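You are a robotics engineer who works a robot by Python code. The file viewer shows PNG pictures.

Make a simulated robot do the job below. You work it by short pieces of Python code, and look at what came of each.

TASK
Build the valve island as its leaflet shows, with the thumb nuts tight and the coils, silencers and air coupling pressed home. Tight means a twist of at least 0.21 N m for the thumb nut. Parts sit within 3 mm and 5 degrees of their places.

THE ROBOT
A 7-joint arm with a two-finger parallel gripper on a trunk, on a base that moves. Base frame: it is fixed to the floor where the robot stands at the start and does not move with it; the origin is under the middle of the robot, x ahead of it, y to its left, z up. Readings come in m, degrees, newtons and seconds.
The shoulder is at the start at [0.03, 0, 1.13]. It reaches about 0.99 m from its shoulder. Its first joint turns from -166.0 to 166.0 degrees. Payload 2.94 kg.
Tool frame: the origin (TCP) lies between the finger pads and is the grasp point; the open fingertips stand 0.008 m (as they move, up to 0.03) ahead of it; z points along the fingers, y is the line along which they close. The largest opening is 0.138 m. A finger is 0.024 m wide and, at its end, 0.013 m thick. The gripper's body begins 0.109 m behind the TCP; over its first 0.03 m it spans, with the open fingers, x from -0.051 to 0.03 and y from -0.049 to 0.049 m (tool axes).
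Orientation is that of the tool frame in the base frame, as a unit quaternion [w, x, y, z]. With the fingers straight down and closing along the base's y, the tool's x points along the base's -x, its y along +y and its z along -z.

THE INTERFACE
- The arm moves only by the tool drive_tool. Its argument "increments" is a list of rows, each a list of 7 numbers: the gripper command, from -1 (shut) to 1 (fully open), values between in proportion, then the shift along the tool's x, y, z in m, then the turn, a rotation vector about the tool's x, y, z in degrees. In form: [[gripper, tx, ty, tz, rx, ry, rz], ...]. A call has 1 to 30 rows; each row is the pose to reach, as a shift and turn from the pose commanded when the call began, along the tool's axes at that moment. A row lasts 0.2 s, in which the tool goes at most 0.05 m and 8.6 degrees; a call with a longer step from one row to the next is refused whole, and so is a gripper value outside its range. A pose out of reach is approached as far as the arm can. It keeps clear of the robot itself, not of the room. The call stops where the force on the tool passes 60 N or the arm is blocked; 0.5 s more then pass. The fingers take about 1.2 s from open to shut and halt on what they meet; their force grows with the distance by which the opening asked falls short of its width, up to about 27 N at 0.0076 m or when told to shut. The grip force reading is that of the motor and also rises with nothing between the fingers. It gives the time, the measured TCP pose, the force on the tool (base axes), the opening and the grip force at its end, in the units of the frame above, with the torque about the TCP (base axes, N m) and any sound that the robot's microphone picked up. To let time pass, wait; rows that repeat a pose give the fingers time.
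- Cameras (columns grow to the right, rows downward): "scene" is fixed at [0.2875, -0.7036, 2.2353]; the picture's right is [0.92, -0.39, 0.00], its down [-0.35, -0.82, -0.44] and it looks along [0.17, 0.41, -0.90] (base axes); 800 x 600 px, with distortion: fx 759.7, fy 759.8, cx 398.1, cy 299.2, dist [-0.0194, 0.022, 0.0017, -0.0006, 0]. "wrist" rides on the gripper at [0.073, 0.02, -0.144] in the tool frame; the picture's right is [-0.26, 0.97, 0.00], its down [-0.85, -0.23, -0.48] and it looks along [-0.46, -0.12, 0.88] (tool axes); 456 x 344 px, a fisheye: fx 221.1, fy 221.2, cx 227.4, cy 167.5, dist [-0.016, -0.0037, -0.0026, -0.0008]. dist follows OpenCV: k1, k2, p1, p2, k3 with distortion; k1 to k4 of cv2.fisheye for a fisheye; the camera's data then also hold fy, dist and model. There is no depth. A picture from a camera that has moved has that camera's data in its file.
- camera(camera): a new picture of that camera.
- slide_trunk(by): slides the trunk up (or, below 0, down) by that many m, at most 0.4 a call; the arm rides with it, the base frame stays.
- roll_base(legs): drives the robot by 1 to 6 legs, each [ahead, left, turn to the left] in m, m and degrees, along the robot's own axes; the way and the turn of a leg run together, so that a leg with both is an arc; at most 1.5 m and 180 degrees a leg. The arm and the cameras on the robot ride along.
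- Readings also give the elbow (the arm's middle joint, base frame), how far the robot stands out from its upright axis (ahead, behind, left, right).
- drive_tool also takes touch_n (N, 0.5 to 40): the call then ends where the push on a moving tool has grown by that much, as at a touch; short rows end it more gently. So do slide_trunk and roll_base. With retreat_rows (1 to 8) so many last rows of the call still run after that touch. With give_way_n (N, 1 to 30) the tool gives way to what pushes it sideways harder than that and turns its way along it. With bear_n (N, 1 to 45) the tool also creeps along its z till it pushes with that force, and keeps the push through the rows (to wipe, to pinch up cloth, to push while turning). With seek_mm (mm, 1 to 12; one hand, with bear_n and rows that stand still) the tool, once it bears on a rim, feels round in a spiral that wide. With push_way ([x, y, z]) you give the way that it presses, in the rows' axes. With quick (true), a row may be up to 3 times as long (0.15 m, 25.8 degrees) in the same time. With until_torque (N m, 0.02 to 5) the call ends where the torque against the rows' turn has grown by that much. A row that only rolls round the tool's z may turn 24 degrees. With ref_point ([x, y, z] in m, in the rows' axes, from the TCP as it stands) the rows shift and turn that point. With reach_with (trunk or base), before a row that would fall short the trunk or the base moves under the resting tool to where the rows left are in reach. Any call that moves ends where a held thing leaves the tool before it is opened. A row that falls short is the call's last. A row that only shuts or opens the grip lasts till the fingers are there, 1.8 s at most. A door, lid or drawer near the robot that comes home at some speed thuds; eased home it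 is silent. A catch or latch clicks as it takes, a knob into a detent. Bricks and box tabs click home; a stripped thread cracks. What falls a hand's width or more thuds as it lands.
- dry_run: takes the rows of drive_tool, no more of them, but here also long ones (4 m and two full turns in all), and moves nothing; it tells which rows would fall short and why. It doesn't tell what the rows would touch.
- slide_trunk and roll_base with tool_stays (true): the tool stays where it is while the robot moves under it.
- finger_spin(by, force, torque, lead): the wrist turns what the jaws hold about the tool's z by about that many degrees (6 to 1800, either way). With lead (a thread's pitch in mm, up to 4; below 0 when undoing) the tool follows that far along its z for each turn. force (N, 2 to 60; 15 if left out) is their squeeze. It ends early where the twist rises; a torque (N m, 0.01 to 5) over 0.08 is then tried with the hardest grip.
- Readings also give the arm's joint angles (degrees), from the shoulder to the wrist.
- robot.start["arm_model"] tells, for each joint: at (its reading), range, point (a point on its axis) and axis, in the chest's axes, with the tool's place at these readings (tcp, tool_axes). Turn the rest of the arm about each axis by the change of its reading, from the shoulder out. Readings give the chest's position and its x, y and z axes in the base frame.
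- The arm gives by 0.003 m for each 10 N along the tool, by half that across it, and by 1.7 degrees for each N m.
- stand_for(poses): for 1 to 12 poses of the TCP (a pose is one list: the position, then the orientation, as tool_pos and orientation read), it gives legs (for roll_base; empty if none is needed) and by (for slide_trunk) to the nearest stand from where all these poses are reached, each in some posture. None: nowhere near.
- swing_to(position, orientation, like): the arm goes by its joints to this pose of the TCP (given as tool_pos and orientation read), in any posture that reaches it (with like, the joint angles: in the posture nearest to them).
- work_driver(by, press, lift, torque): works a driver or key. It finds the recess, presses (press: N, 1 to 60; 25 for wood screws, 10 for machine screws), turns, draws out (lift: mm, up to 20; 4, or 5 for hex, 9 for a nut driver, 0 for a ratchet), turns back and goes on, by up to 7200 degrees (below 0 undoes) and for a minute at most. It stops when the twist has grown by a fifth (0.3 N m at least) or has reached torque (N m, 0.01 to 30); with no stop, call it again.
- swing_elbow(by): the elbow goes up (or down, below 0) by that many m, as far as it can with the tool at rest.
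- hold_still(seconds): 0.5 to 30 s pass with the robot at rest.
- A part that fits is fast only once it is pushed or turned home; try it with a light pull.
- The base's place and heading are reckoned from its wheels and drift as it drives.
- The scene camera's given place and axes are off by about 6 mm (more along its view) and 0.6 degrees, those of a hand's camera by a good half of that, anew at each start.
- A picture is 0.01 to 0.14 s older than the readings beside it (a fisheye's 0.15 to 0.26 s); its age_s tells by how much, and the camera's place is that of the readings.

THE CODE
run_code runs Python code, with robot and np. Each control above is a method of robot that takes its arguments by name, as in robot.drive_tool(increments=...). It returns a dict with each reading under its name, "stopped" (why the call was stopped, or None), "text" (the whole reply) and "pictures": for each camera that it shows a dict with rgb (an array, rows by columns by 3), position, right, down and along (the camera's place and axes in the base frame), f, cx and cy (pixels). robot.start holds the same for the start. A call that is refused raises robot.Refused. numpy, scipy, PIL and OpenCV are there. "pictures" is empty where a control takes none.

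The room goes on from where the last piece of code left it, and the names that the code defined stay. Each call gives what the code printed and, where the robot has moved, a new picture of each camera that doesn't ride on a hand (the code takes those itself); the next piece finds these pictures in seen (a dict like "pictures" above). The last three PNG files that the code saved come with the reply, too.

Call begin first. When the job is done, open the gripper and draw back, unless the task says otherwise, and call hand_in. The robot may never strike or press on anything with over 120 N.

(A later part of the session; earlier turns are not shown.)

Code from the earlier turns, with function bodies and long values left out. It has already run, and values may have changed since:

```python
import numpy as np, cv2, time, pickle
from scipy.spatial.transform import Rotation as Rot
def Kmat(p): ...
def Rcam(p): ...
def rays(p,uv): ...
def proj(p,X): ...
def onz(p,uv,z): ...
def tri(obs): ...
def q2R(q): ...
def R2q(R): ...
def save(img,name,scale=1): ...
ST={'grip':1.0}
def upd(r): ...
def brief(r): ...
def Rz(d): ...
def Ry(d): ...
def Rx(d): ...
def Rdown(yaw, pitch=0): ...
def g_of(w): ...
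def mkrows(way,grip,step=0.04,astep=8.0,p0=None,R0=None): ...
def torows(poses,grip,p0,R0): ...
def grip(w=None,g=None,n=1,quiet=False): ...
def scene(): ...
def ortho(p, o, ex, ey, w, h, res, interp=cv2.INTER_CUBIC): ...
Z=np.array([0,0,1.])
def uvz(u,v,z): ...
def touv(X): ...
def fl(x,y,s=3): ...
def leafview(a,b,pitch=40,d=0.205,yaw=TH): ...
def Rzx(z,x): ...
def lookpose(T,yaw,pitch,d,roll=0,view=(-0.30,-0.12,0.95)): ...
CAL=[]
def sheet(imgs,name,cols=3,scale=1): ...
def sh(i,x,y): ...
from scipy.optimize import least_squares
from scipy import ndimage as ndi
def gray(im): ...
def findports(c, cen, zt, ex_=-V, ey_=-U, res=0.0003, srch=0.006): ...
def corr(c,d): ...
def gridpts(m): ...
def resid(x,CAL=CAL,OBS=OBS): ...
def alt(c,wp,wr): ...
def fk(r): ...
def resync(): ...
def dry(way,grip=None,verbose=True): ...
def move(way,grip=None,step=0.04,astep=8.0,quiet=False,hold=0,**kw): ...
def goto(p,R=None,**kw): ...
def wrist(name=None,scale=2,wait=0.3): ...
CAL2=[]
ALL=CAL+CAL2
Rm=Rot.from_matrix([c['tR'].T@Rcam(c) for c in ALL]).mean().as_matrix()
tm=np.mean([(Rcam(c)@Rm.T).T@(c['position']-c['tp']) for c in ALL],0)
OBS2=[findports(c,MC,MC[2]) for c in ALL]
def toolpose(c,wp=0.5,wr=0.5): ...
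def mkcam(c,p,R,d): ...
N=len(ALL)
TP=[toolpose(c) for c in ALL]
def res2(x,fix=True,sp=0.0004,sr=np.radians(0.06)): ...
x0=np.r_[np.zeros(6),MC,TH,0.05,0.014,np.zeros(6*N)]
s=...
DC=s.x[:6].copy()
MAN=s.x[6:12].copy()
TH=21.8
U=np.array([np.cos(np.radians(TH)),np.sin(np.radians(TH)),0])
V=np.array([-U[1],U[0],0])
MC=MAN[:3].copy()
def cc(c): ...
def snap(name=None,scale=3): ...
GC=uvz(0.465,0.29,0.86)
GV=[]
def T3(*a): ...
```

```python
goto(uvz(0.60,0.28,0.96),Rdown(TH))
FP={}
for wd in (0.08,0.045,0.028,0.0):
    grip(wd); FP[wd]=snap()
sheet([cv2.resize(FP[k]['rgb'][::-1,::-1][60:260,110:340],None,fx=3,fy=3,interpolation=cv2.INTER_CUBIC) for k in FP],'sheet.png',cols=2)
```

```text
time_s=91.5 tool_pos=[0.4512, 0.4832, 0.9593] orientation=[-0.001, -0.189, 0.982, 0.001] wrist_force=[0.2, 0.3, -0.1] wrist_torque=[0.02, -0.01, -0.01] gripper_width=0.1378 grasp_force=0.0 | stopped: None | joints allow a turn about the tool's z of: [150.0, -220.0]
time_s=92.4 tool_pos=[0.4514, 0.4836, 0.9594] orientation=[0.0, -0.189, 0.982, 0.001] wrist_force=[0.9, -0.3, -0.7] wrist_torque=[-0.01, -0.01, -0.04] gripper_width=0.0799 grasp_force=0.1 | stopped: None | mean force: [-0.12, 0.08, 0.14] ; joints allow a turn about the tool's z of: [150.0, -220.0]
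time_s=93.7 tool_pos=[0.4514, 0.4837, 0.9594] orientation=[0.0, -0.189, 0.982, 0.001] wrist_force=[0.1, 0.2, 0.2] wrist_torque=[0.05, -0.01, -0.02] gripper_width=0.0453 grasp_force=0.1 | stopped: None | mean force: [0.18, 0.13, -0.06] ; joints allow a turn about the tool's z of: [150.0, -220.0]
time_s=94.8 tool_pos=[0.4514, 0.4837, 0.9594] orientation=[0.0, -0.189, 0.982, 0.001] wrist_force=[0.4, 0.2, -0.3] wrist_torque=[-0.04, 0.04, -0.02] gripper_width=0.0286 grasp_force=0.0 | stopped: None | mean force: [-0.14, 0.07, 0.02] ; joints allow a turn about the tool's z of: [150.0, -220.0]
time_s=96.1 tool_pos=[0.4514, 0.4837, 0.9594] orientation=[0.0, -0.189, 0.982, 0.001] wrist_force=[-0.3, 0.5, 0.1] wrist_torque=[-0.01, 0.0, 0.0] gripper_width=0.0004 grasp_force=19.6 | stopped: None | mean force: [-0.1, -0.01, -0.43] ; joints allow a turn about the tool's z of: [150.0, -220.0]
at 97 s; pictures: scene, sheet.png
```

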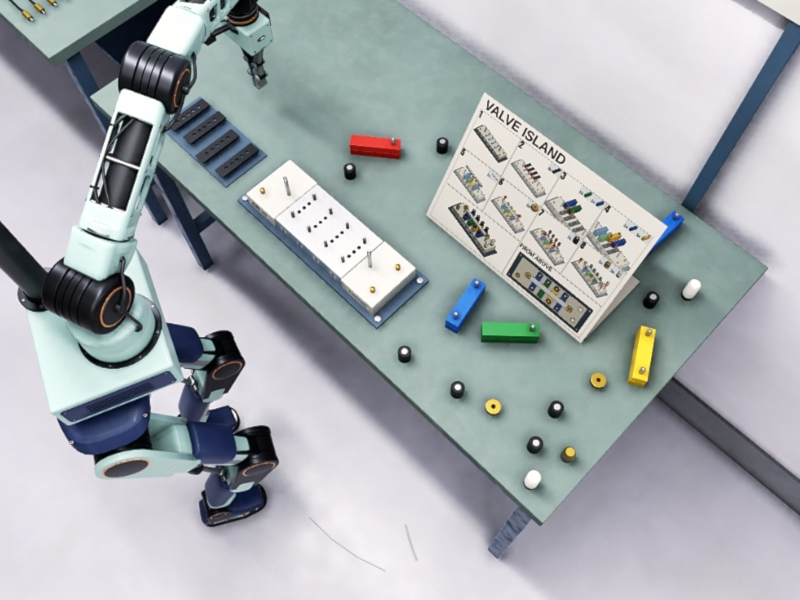

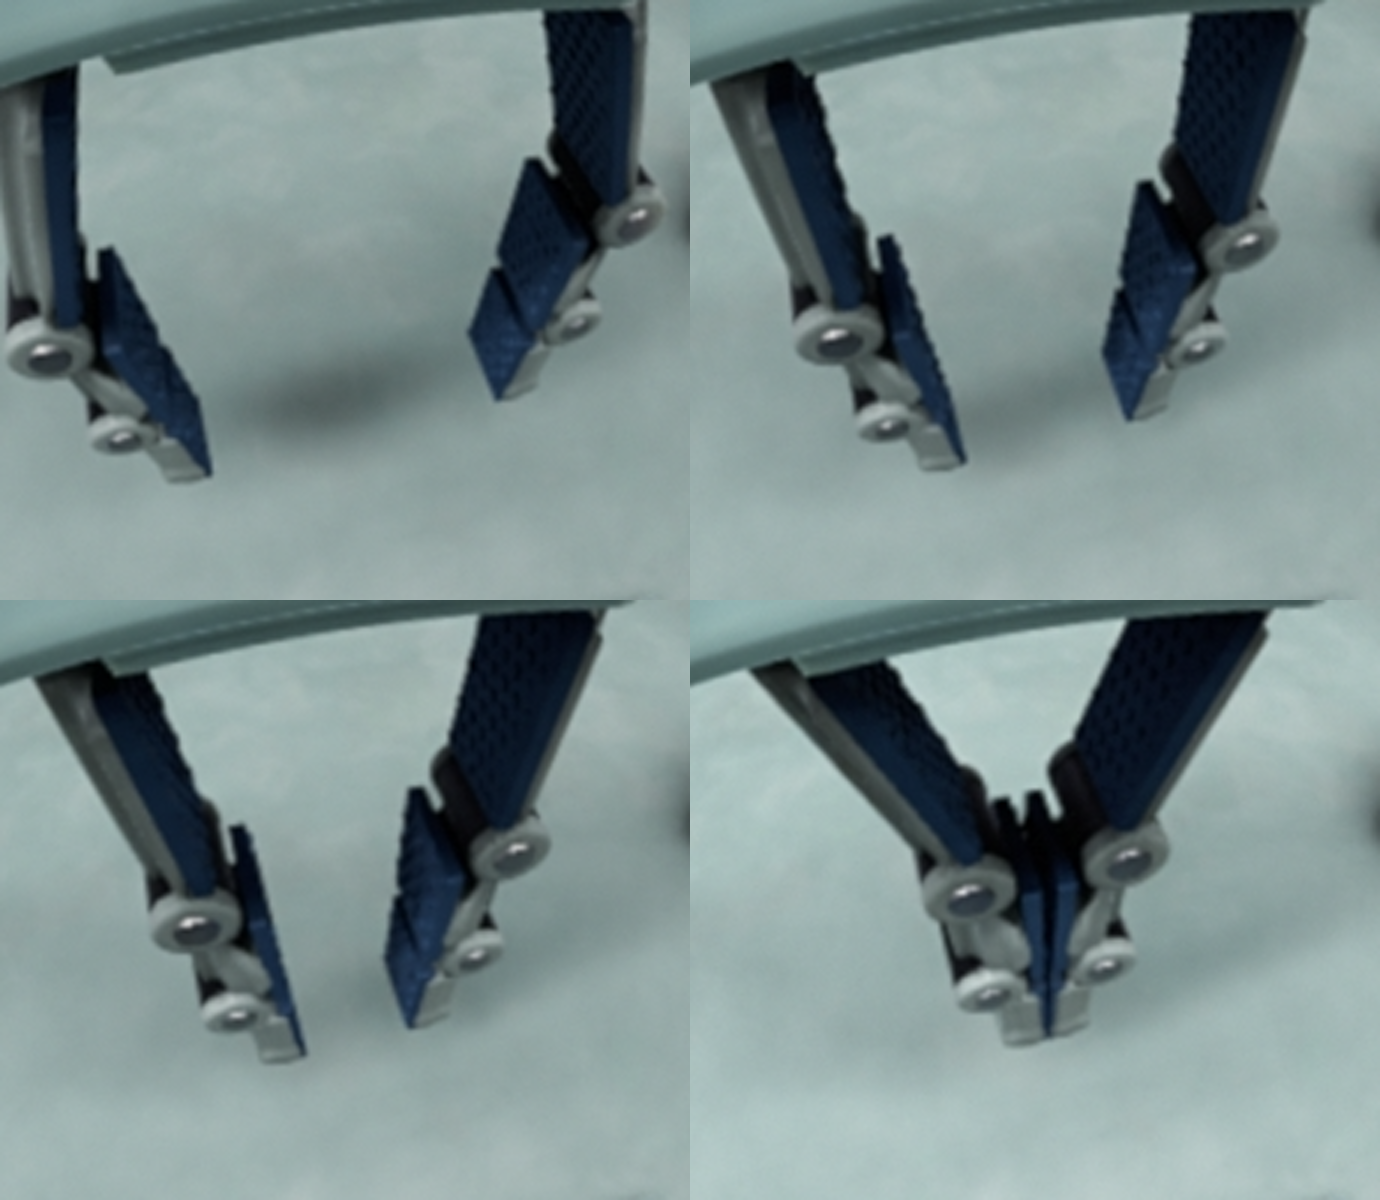

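```python
CT=mkcam(FP[0.08],np.zeros(3),np.eye(3),DC)   # camera in tool frame
def onplane(p,uv,n,d0):
    d=rays(p,uv); o=np.array(p['position']); t=(d0-o@n)/(d@n); return o+d*t[:,None]
def fs(i,x,y):
    x-=(i%2)*690; y-=(i//2)*600
    return (455-(110+(x+.5)/3-.5),343-(60+(y+.5)/3-.5))
X_=np.array([1.,0,0])
print('open',onplane(CT,[fl(419,657),fl(938,525)],X_,0.012),onplane(CT,[fl(411,573),fl(900,458)],X_,-0.012))
print('.08',onplane(CT,[fs(0,212,474),fs(0,499,401)],X_,0.012),onplane(CT,[fs(0,200,404),fs(0,468,334)],X_,-0.012))
print('.045',onplane(CT,[fs(1,966,463),fs(1,1129,421)],X_,0.012),onplane(CT,[fs(1,1102,355)],X_,-0.012))
print('.028',onplane(CT,[fs(2,306,1055),fs(2,410,1028)],X_,0.012),onplane(CT,[fs(2,385,961)],X_,-0.012))
print('.028 outer',onplane(CT,[fs(2,265,1062),fs(2,446,1015),fs(2,237,1016),fs(2,205,1015),fs(2,480,957),fs(2,503,950),fs(2,150,920),fs(2,549,842)],X_,0.012))
print('0',onplane(CT,[fs(3,1048,1037)],X_,0.012))
grip(0.028)
goto(uvz(0.60,0.28,0.895))
r=goto(uvz(0.60,0.28,0.86),step=0.0015,touch_n=3)
r=upd(robot.hold_still(seconds=0.5)); brief(r)
```

```text
open [[ 0.012   0.0694  0.0067]
 [ 0.012  -0.0714  0.0067]] [[-0.012   0.0693  0.007 ]
 [-0.012  -0.071   0.0083]]
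.08 [[ 0.012   0.0404  0.0246]
 [ 0.012  -0.0421  0.0257]] [[-0.012   0.0407  0.0303]
 [-0.012  -0.0416  0.0277]]
.045 [[ 0.012   0.0229  0.0282]
 [ 0.012  -0.0242  0.0284]] [[-0.012  -0.0242  0.0324]]
.028 [[ 0.012   0.0143  0.0277]
 [ 0.012  -0.0155  0.0277]] [[-0.012  -0.0156  0.0319]]
.028 outer [[ 0.012   0.0256  0.0252]
 [ 0.012  -0.0258  0.0251]
 [ 0.012   0.0279 -0.0087]
 [ 0.012   0.0344 -0.0132]
 [ 0.012  -0.03   -0.0076]
 [ 0.012  -0.0359 -0.0082]
 [ 0.012   0.0356 -0.0541]
 [ 0.012  -0.0364 -0.0501]]
0 [[ 0.012  -0.0004  0.024 ]]
time_s=97.5 tool_pos=[0.4514, 0.4837, 0.9594] orientation=[0.0, -0.189, 0.982, 0.001] wrist_force=[-0.7, -0.3, -0.1] wrist_torque=[0.01, -0.01, -0.02] gripper_width=0.028 grasp_force=0.1 | stopped: None | mean force: [0.06, -0.15, 0.02] ; joints allow a turn about the tool's z of: [150.0, -220.0]
time_s=98.3 tool_pos=[0.4515, 0.4815, 0.8927] orientation=[-0.001, -0.189, 0.982, 0.001] wrist_force=[-0.3, 0.0, -0.5] wrist_torque=[-0.03, -0.03, 0.04] gripper_width=0.028 grasp_force=0.0 | stopped: None | joints allow a turn about the tool's z of: [160.0, -230.0]
time_s=101.5 tool_pos=[0.4522, 0.4819, 0.8796] orientation=[0.0, -0.189, 0.982, 0.001] wrist_force=[-0.5, 0.0, 0.5] wrist_torque=[-0.01, -0.04, 0.02] gripper_width=0.028 grasp_force=0.1 | stopped: stopped in row 13: the force on the tool changed by as much as was asked; the commanded pose now lies on the row's line, as far along as the tool got | joints allow a turn about the tool's z of: [160.0, -230.0] ; stopped in row 13: the force on the tool changed by as much as was asked; the commanded pose now lies on the row's line, as far along as the tool got
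time_s=102.0 tool_pos=[0.4516, 0.483, 0.8796] orientation=[-0.001, -0.189, 0.982, 0.001] wrist_force=[0.1, 0.1, 0.0] wrist_torque=[0.0, -0.02, -0.05] gripper_width=0.028 grasp_force=0.0 | stopped: None | mean force: [-0.2, -0.15, 0.51]
at 102 s; pictures: scene
```

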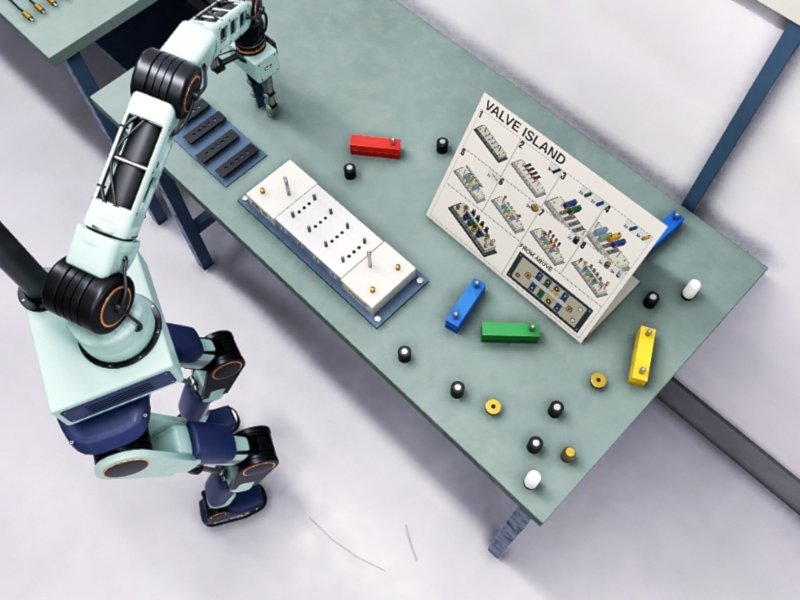

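```python
goto(uvz(0.60,0.28,0.95))
E=s.x[12:].reshape(-1,6)
CALR=[mkcam(c,TP[i][0]+E[i,:3],Rot.from_rotvec(E[i,3:]).as_matrix()@TP[i][1],DC) for i,c in enumerate(ALL)]
def M(a,b,h): return MC+a*U+b*V+h*Z   # a: away, b: left
def medortho(cs,o,ex_,ey_,w_,h_,res):
    return np.median(np.stack([ortho(c,o,ex_,ey_,w_,h_,res) for c in cs]),0).astype(np.uint8)
def gridimg(im,res,step=0.01,col=(255,0,0)):
    im=im.copy(); ny,nx=im.shape[:2]
    for k in range(-40,41):
        x=int(round(nx/2+k*step/res)); y=int(round(ny/2+k*step/res)); L=12 if k%5==0 else 6
        if 0<=x<nx: im[:L,x]=col; im[-L:,x]=col
        if 0<=y<ny: im[y,:L]=col; im[y,-L:]=col
    return im
im=medortho(CALR,M(0,0,0),-V,-U,0.42,0.16,0.0003); 
im2=medortho(CALR,M(0,0,0.06),-V,-U,0.42,0.06,0.0003)
save(np.vstack([gridimg(im,0.0003),gridimg(im2,0.0003)]),'o0.png')
# side view in the plane of the front dowels, from the pitched views
side=[ortho(c,M(a,0,0.03),-V,-Z,0.42,0.09,0.0003) for c,a in ((CALR[2],-0.03),(CALR[2],0),(CALR[2],-0.045))]
save(np.vstack([gridimg(x,0.0003) for x in side]),'o1.png')
g=GV[1]
save(np.hstack([gridimg(ortho(g,M(a,b,0.03),-V*0.7+U*0.7*0-V*0.3,-Z,0.05,0.09,0.0001),0.0001) for a,b in ((0,0.122),(-0.035,0.165),(-0.03,0.075))]),'o2.png')
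```

```text
time_s=102.8 tool_pos=[0.4515, 0.484, 0.9501] orientation=[0.0, -0.189, 0.982, 0.002] wrist_force=[1.2, -0.7, -1.2] wrist_torque=[-0.01, 0.02, 0.0] gripper_width=0.028 grasp_force=0.1 | stopped: None | joints allow a turn about the tool's z of: [160.0, -220.0]
at 103 s; pictures: scene, o0.png, o1.png, o2.png
```

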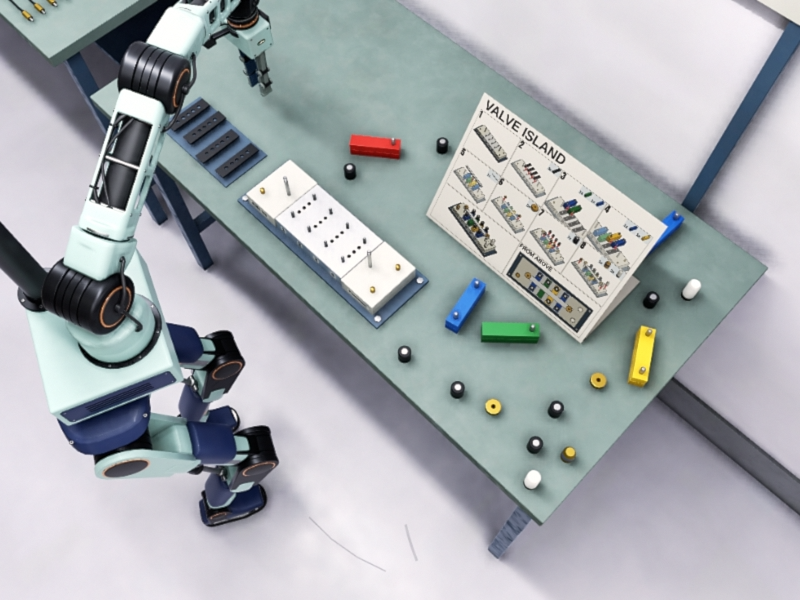

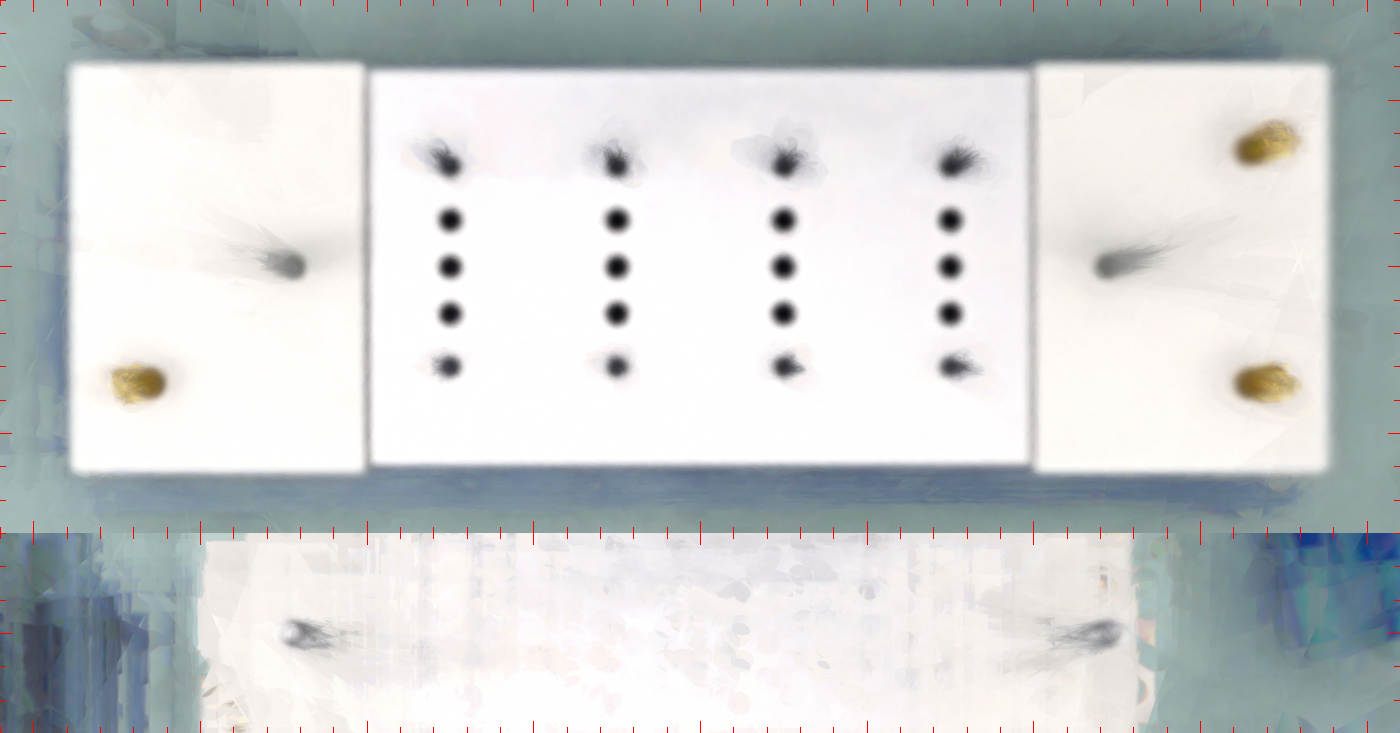

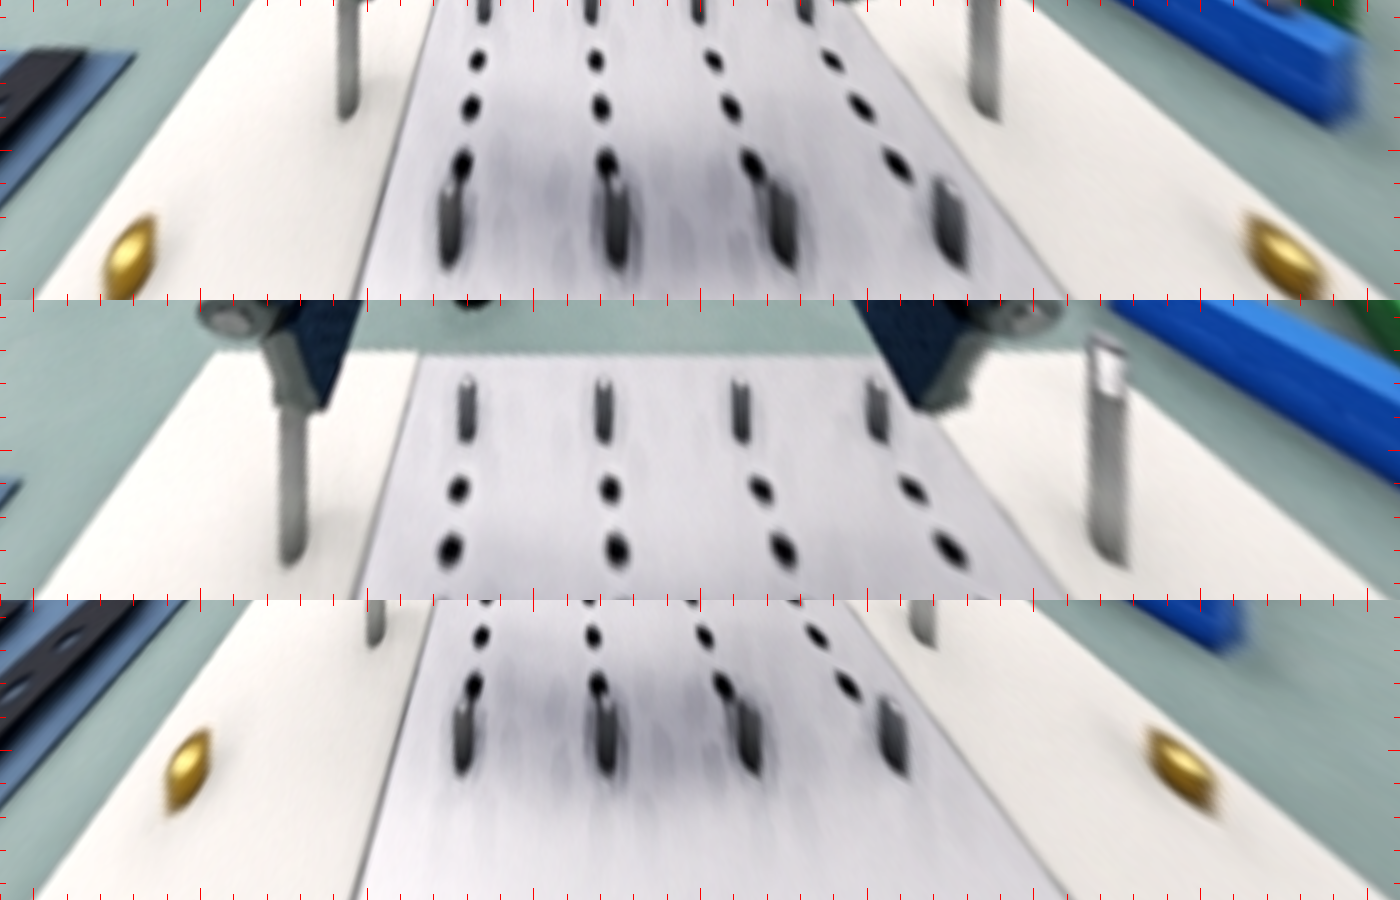

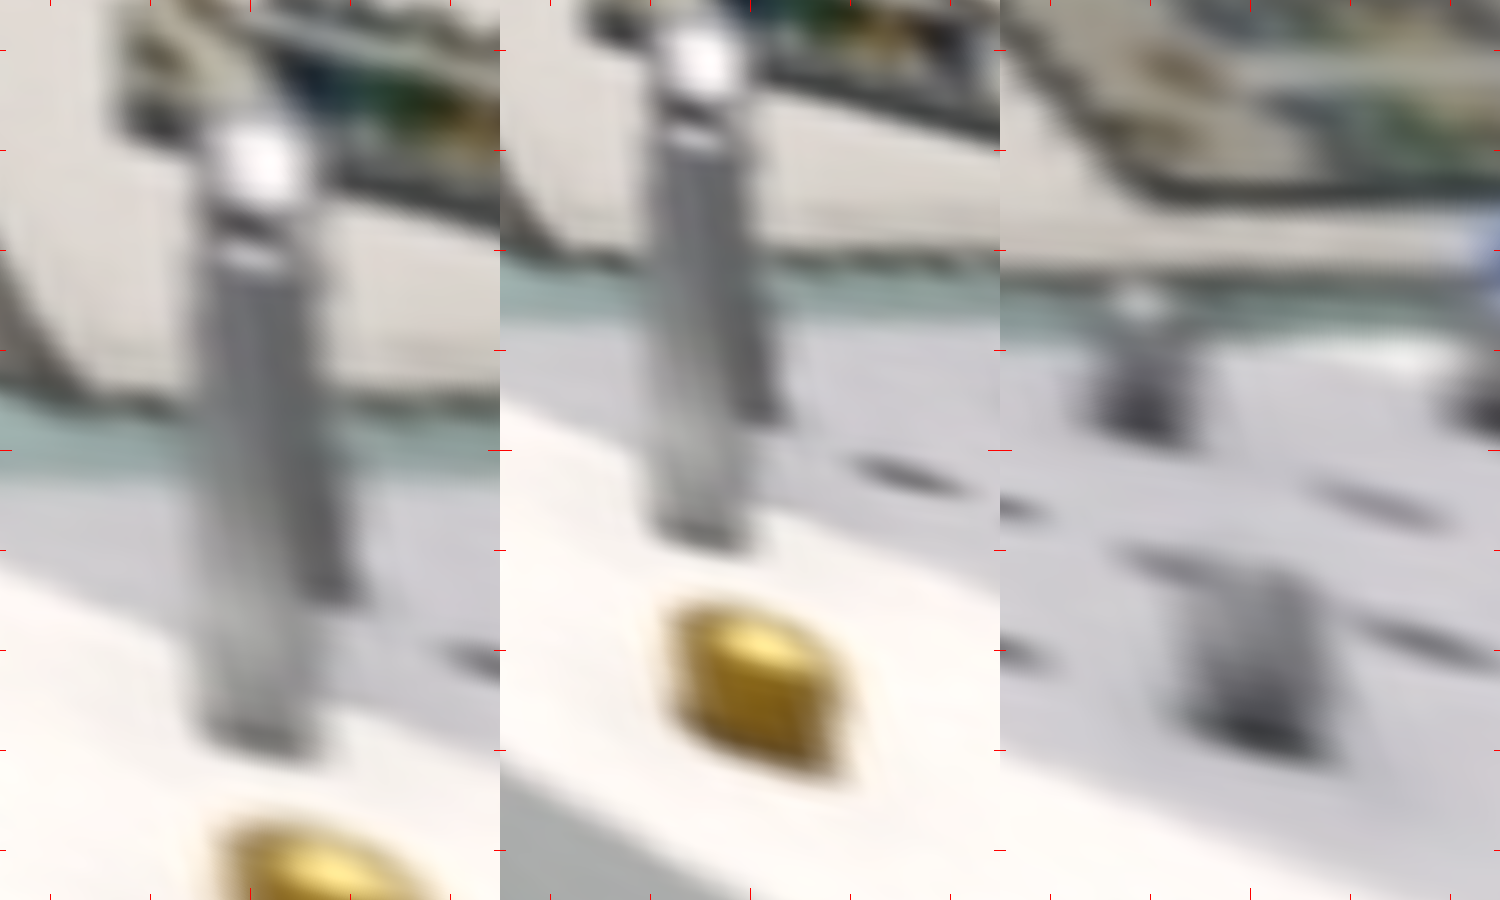

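```python
h4=r'''
def move(way,grip=None,step=0.04,astep=8.0,quiet=False,hold=0,**kw):
    if grip is not None: ST['grip']=grip
    ps=mkrows(way,ST['grip'],step,astep,p0=ST['cp'],R0=ST['cR'])
    ps+= [ps[-1]]*hold
    while ps:
        n=30
        while n>1 and np.degrees(max(Rot.from_matrix(ST['cR'].T@Ri).magnitude() for _,Ri in ps[:n]))>150: n-=1
        chunk,ps=ps[:n],ps[n:]
        r=upd(robot.drive_tool(increments=torows(chunk,ST['grip'],ST['cp'],ST['cR']),**kw))
        bad=r['stopped'] or 'out of reach' in r['text'] or 'short' in r['text']
        if bad:
            d=chunk[-1][0]-ST['cp']
            if r['stopped'] and "lies on the row's line" in r['stopped'] and len(way)==1 and np.linalg.norm(d)>1e-4 and Rot.from_matrix(ST['cR'].T@chunk[-1][1]).magnitude()<1e-3:
                d/=np.linalg.norm(d); ST['cp']=ST['cp']+d*((ST['p']-ST['cp'])@d)
            else: resync()
            break
        ST['cp'],ST['cR']=chunk[-1][0].copy(),chunk[-1][1].copy()
    ST['bad']=bool(bad)
    if not quiet or bad: brief(r)
    return r
def brief(r):
    known=('time_s','tool_pos','orientation','wrist_force','wrist_torque','gripper_width','grasp_force','joint angles','elbow','trunk travel','robot x','stands out','chest','joints allow')
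    ex=[l for l in r['text'].split('\n') if not l.startswith(known)]
    ex=[l.replace("the force on the tool changed by as much as was asked; the commanded pose now lies on the row's line, as far along as the tool got",'TOUCH') for l in ex]
    F=touv(np.array(r['wrist_force'])); Tq=touv(np.array(r['wrist_torque']))
    print(f"t={r['time_s']} uvz={touv(r['tool_pos'])} F={F.round(1)} T={Tq.round(2)} w={r['gripper_width']} gf={r['grasp_force']}",'|',' ; '.join(ex), ('| STOP '+r['stopped'][:200]) if r['stopped'] and r['stopped'] not in r['text'] else '')
def rel(du=0,dv=0,dz=0,**kw): return goto(ST['cp']+uvz(du,dv,dz),**kw)
def seg(a,b,n,nrm):
    t=(np.arange(n)+.5)/n; P=np.array(a)[None]*(1-t[:,None])+np.array(b)[None]*t[:,None]
    T=np.array(b,float)-np.array(a); T/=np.linalg.norm(T)
    return np.c_[P,np.tile(T,(n,1)),np.tile(np.array(nrm,float),(n,1))]
def circ(c0,r,n,sgn=1,a0=0,a1=360):
    a=np.radians(a0+(a1-a0)*(np.arange(n)+.5)/n); N=np.c_[np.cos(a),np.sin(a),0*a]
    return np.c_[np.array(c0)+r*N,-N[:,1],N[:,0],0*a,sgn*N]
def edge_meas(c,G,P,T,Nn,srch,pol,thr):
    # G: scalar image; returns unit normals (px), edge position (px), strength
    uv=proj(c,P); t=proj(c,P+T*1e-4)-uv; t/=np.linalg.norm(t,axis=1)[:,None]+1e-12
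    n=np.c_[-t[:,1],t[:,0]]; o=proj(c,P+Nn*1e-4)-uv; n*=np.where((n*o).sum(1)<0,-1,1)[:,None]
    ss=np.arange(-srch-1,srch+1.01,0.25)
    pr=0
    for k in (-1,0,1):
        xy=uv[:,None,:]+ss[None,:,None]*n[:,None,:]+k*0.7*t[:,None,:]
        pr=pr+ndi.map_coordinates(G,[xy[...,1],xy[...,0]],order=3,mode='nearest',prefilter=True)/3
    g=ndi.gaussian_filter1d(pr,2,axis=1,order=1)/0.25
    pol=np.broadcast_to(pol,(len(P),))[:,None]
    g=np.where(pol==0,np.abs(g),g*pol)
    gi=g[:,4:-4]; j=gi.argmax(1)+4; ii=np.arange(len(P))
    a,b,d=g[ii,j-1],g[ii,j],g[ii,j+1]
    ok=(b>thr)&(b>=a)&(b>=d)&(uv[:,0]>3)&(uv[:,0]<452)&(uv[:,1]>3)&(uv[:,1]<340)
    off=ss[j]+0.25*np.clip(0.5*(a-d)/(a-2*b+d-1e-9),-1,1)
    return n,uv+n*off[:,None],ok
def fit(cs,model,x0,free,G=None,pol=0,thr=4,srchs=(4,2.5,1.5),prior=None,maskf=None):
    # model(x,c)-> array [P,T,N(,pol)] in world; x params; free indices
    if isinstance(cs,dict): cs=[cs]
    Gs=[(G or gray)(c['rgb']) for c in cs]
    x=np.array(x0,float); free=list(free)
    for sr in srchs:
        ms=[]
        for c,Gi in zip(cs,Gs):
            E=model(x,c); n,e,ok=edge_meas(c,Gi,E[:,:3],E[:,3:6],E[:,6:9],sr,E[:,9] if E.shape[1]>9 else pol,thr)
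            if maskf is not None: ok&=maskf(c,E[:,:3])
            ms.append((n,e,ok))
        def f(y):
            xx=x.copy(); xx[free]=y; out=[]
            for c,(n,e,ok) in zip(cs,ms):
                out.append(((proj(c,model(xx,c)[:,:3])-e)*n).sum(1)[ok])
            if prior is not None: out.append([0.3*(xx[k]-x0[k])/sd for k,sd in prior.items()])
            return np.concatenate(out)
        sol=least_squares(f,x[free],loss='cauchy',f_scale=0.4,x_scale='jac',diff_step=None)
        x[free]=sol.x
    info=dict(n=int(sum(m[2].sum() for m in ms)),tot=int(sum(len(m[2]) for m in ms)),mad=float(np.median(np.abs(sol.fun))),ms=ms)
    return x,info
def xf(E,t,R):
    o=E.copy(); o[:,:3]=E[:,:3]@R.T+t; o[:,3:6]=E[:,3:6]@R.T; o[:,6:9]=E[:,6:9]@R.T; return o
def pose6(x): return np.array(x[:3]),Rz(x[3])@Ry(x[4])@Rx(x[5])
def draw(c,Ps,box=None,scale=5,cols=((255,0,0),(0,255,0),(255,255,0),(255,0,255))):
    im=cv2.resize(c['rgb'],None,fx=scale,fy=scale,interpolation=cv2.INTER_CUBIC)
    allp=[]
    for P,col in zip(Ps,cols):
        uv=proj(c,np.array(P).reshape(-1,np.shape(P)[-1])[:,:3]); allp.append(uv)
        for x,y in (uv+.5)*scale-.5: cv2.circle(im,(int(round(x)),int(round(y))),1,col,-1)
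    if box is None:
        a=np.vstack(allp); box=(max(0,a[:,0].min()-15),max(0,a[:,1].min()-15),min(456,a[:,0].max()+15),min(344,a[:,1].max()+15))
    x0,y0,x1,y1=[int(b*scale) for b in box]
    return im[y0:y1,x0:x1][::-1,::-1]
def toolcam(c):
    return mkcam(c,np.zeros(3),np.eye(3),DC)
def fingermask(c,P,margin=0.002):
    # True where point P (world of c) isn't hidden by fingers
    Rt,p=c['Rt'],c['P']; Q=(P-p)@Rt; o=(np.array(c['position'])-p)@Rt; w=c['gw']/2
    tip=tipz(c['gw']); vis=np.ones(len(P),bool)
    for sg in (1,-1):
        for (z0,z1,th) in ((tip-0.03,tip,0.013),(-0.14,tip-0.03,0.024)):
            lo=np.array([-0.013-margin,w-margin,z0]); hi=np.array([0.013+margin,w+th+margin,z1+margin])
            q=Q*[1,sg,1]; oo=o*[1,sg,1]; d=q-oo
            t0=(lo-oo)/d; t1=(hi-oo)/d; tn=np.minimum(t0,t1).max(1); tf=np.maximum(t0,t1).min(1)
            vis&=~((tn<tf)&(tn<1.0)&(tf>0))
    uv=proj(c,P); vis&=(uv[:,1]<245)&(np.hypot(uv[:,0]-227,uv[:,1]-170)<225)
    return vis
def tipz(w): return float(np.interp(w,[0,0.028,0.045,0.08,0.138],[0.027,0.030,0.030,0.027,0.008]))
def boxsil(L,W,H,cam,nl=24,nw=6):
    # silhouette edges of a box whose top is z=0, seen from cam (object frame)
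    out=[]
    for s in (1,-1):
        z=-H if s*cam[1]>W/2 else 0; out.append(seg([-L/2*.92,s*W/2,z],[L/2*.92,s*W/2,z],nl,[0,s,0]))
        z=-H if s*cam[0]>L/2 else 0; out.append(seg([s*L/2,-W/2*.8,z],[s*L/2,W/2*.8,z],nw,[s,0,0]))
    return np.vstack(out)
def gasket_model(x,c):
    t,R=pose6(x); key=('cam',); cam=R.T@(np.array(c['position'])-t)
    E=[boxsil(x[6],x[7],0.003,cam)]
    for a in (-0.03,-0.014,0,0.014,0.03):
        h=circ([a,0,0],x[8],10,-1); d=cam[:2]-[a,0]
        h[:,2]=np.where((h[:,6:8]@d)>0,-0.003,0); E.append(h)
    return xf(np.vstack(E),t,R)
def settle(p,R=None,tol=0.0006,n=3,show=False):
    # bring the measured pose to p,R
    for i in range(n):
        c=snap(); e=np.array(p)-c['P']; Rn=ST['cR']
        er=np.zeros(3) if R is None else Rot.from_matrix(R@c['Rt'].T).as_rotvec()
        if show: print(' err',touv(e)*1000,np.degrees(er).round(2))
        if np.linalg.norm(e)<tol*1.5 and np.degrees(np.linalg.norm(er))<0.3: break
        goto(ST['cp']+e*0.9,Rot.from_rotvec(er*0.8).as_matrix()@ST['cR'],quiet=True)
    return c
'''
exec(h4)
def blue(im): im=im.astype(float); return im[...,2]
GK=[]
for u0,v0 in ((0.4537,0.208),(0.4486,0.2693),(0.4614,0.3303),(0.455,0.392)):
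    x,info=fit(GV,gasket_model,np.r_[uvz(u0,v0,0.8655),TH,0,0,0.102,0.026,0.0043],[0,1,2,3,6,7,8],G=blue,pol=1,thr=3,maskf=fingermask)
    print(touv(x[:3]),x[3:],info['n'],info['tot'],info['mad']); GK.append(x)
save(draw(GV[0],[gasket_model(x,GV[0]) for x in GK]),'o0.png')
```

```text
[0.4536 0.2088 0.8659] [21.7309  0.      0.      0.1041  0.0289  0.0031] 290 330 0.27543329189046417
[0.4485 0.2694 0.8651] [21.6149  0.      0.      0.1041  0.0284  0.0033] 284 330 0.25958001542021203
[0.4611 0.3307 0.8646] [21.7016  0.      0.      0.105   0.0286  0.0034] 281 330 0.2629134865101448
[0.4579 0.3922 0.8653] [21.519   0.      0.      0.1042  0.0157  0.0017] 156 330 0.19019409889320643
at 103 s; pictures: o0.png
```

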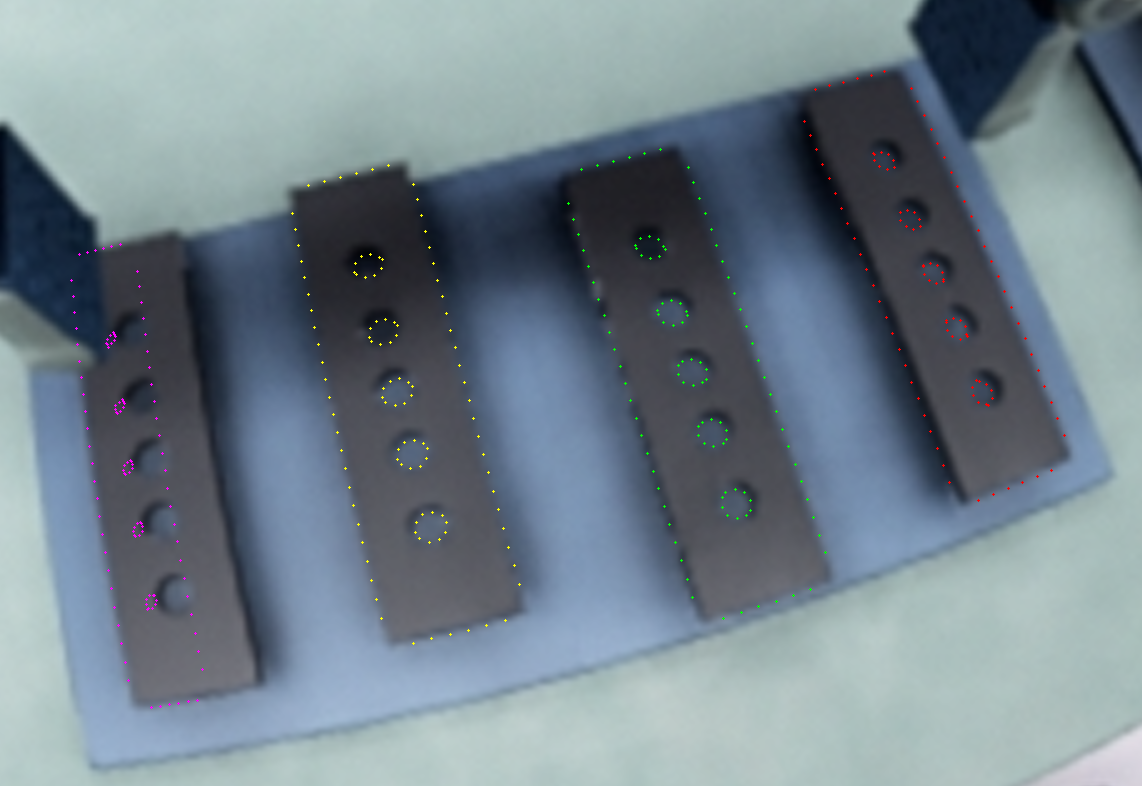

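```python
x,info=fit(GV,gasket_model,np.r_[uvz(0.457,0.3845,0.8655),TH,0,0,0.104,0.028,0.0036],[0,1,2,3],G=blue,pol=1,thr=3,maskf=fingermask); print(touv(x[:3]),x[3:],info['n'],info['mad']); GK[3]=x
grip(0.044,quiet=True)
g=GK[0]; R=Rdown(g[3]); p=np.r_[g[:2],0.905]
goto(np.r_[g[:2],0.95],R,quiet=True); goto(p,R,step=0.02)
c=settle(p,R,show=True)
x,info=fit(c,gasket_model,np.r_[g[:2],0.8655,g[3],0,0,0.104,0.028,0.0036],[0,1,3],G=blue,pol=1,thr=3,maskf=fingermask)
print('gasket in tool',c['Rt'].T@(x[:3]-c['P']),x[3],info['n'],info['mad'])
save(draw(c,[gasket_model(x,c)],box=(110,20,340,230)),'o0.png')
```

```text
[0.4578 0.3854 0.8655] [21.4649  0.      0.      0.104   0.028   0.0036] 267 0.296714362149232
t=105.7 uvz=[0.4534 0.2099 0.9046] F=[-0.9 -0.3  0.3] T=[ 0.03 -0.03  0.04] w=0.044 gf=0.1 |  
 err [-0.621  -1.139   0.3211] [ 0.27  0.14 -0.05]
 err [-0.9281 -0.4598  0.6794] [ 0.32  0.21 -0.04]
 err [-0.0933 -0.8702  0.3729] [-0.32 -0.09 -0.05]
gasket in tool [-0.0009 -0.0008  0.0391] 21.63143479155185 74 0.1936505842639837
at 109 s; pictures: scene, o0.png
```

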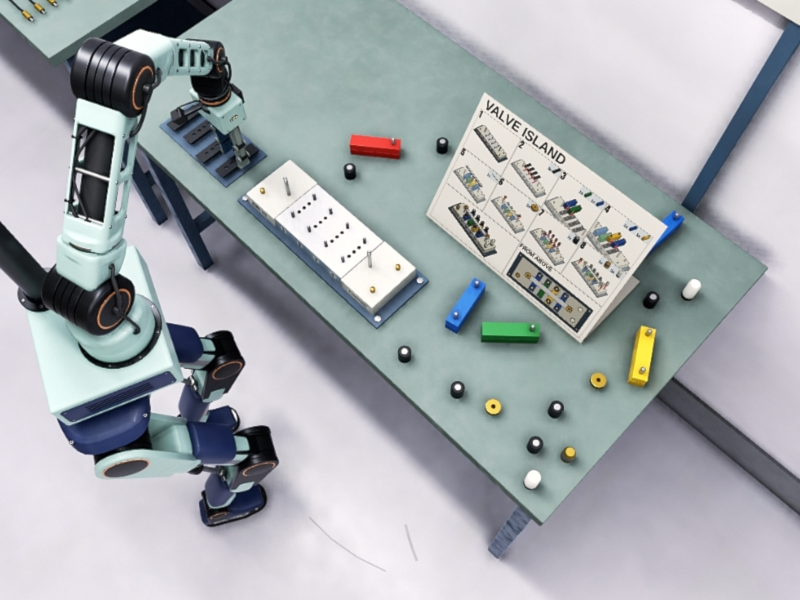

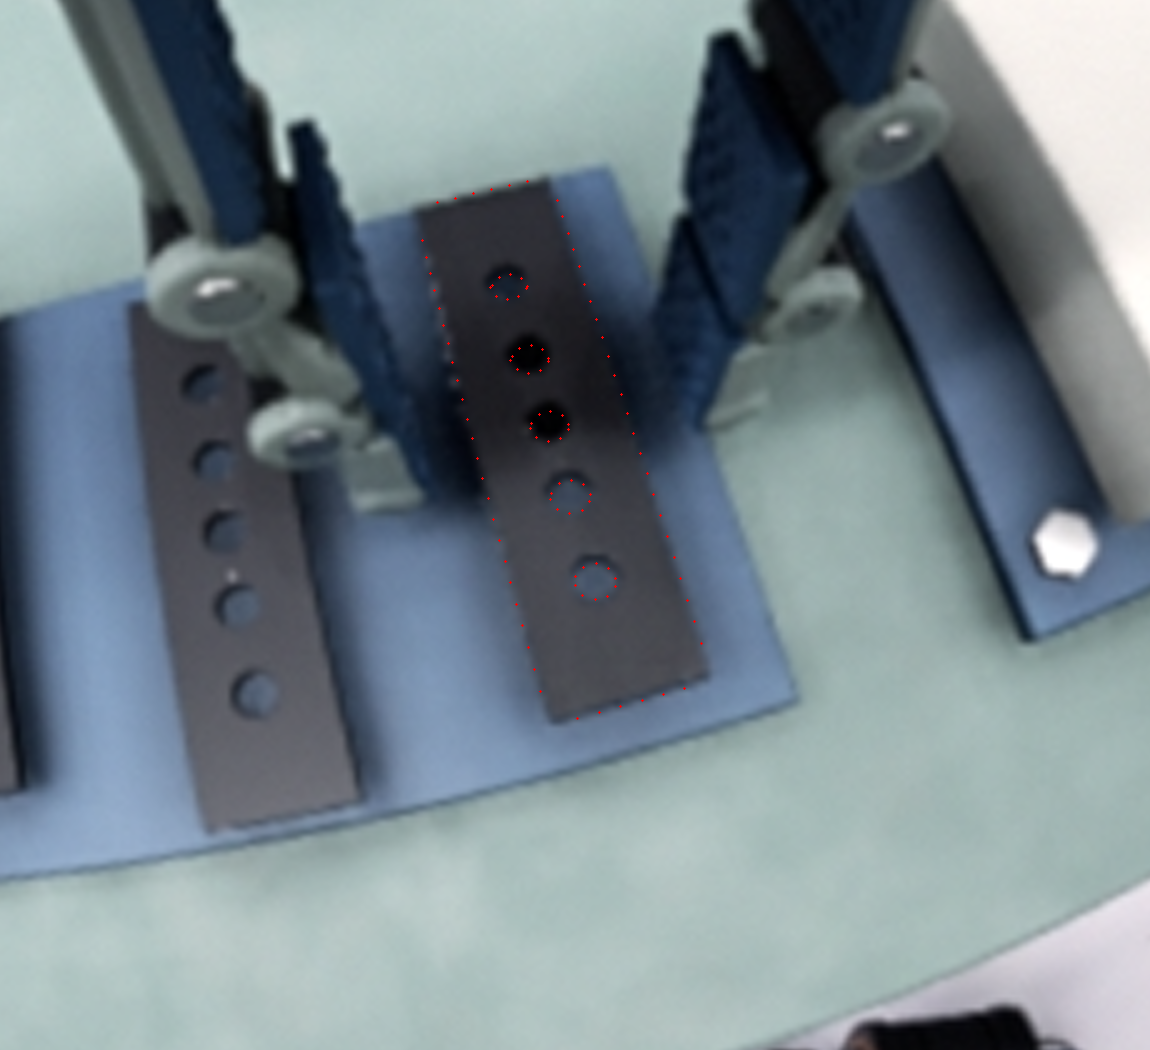

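```python
r=rel(dz=-0.016,step=0.004,touch_n=5)
r=grip(0.018)
c0=snap()
r=rel(dz=0.02,step=0.005)
c1=snap()
goto(np.r_[ST['cp'][:2],1.01],quiet=True)
goto(M(0,0.075,0.115),Rdown(TH),quiet=True)
goto(M(0,0.075,0.065),step=0.02)
c=snap()
sheet([cv2.resize(k['rgb'][::-1,::-1][90:300,110:340],None,fx=3,fy=3,interpolation=cv2.INTER_CUBIC) for k in (c0,c1)],'sheet.png',cols=2)
save(c['rgb'][::-1,::-1],'w.png',3)
```

```text
t=110.3 uvz=[0.4521 0.2067 0.8914] F=[0.  0.6 0.7] T=[-0.02  0.05  0.02] w=0.044 gf=0.1 |  
t=111.1 uvz=[0.452  0.2067 0.8914] F=[ 0.1 -0.3 -0.3] T=[ 0.01 -0.01 -0.03] w=0.0279 gf=24.9 | mean force: [-0.05, 0.2, 0.34] 
t=112.9 uvz=[0.4523 0.2067 0.9109] F=[-0.2 -0.1  0.8] T=[0.03 0.01 0.01] w=0.0279 gf=24.7 |  
t=117.3 uvz=[ 0.4659 -0.0046  0.9635] F=[-0.  -0.1  0. ] T=[-0.   -0.03 -0.02] w=0.0279 gf=25.4 |
at 118 s; pictures: scene, sheet.png, w.png
```

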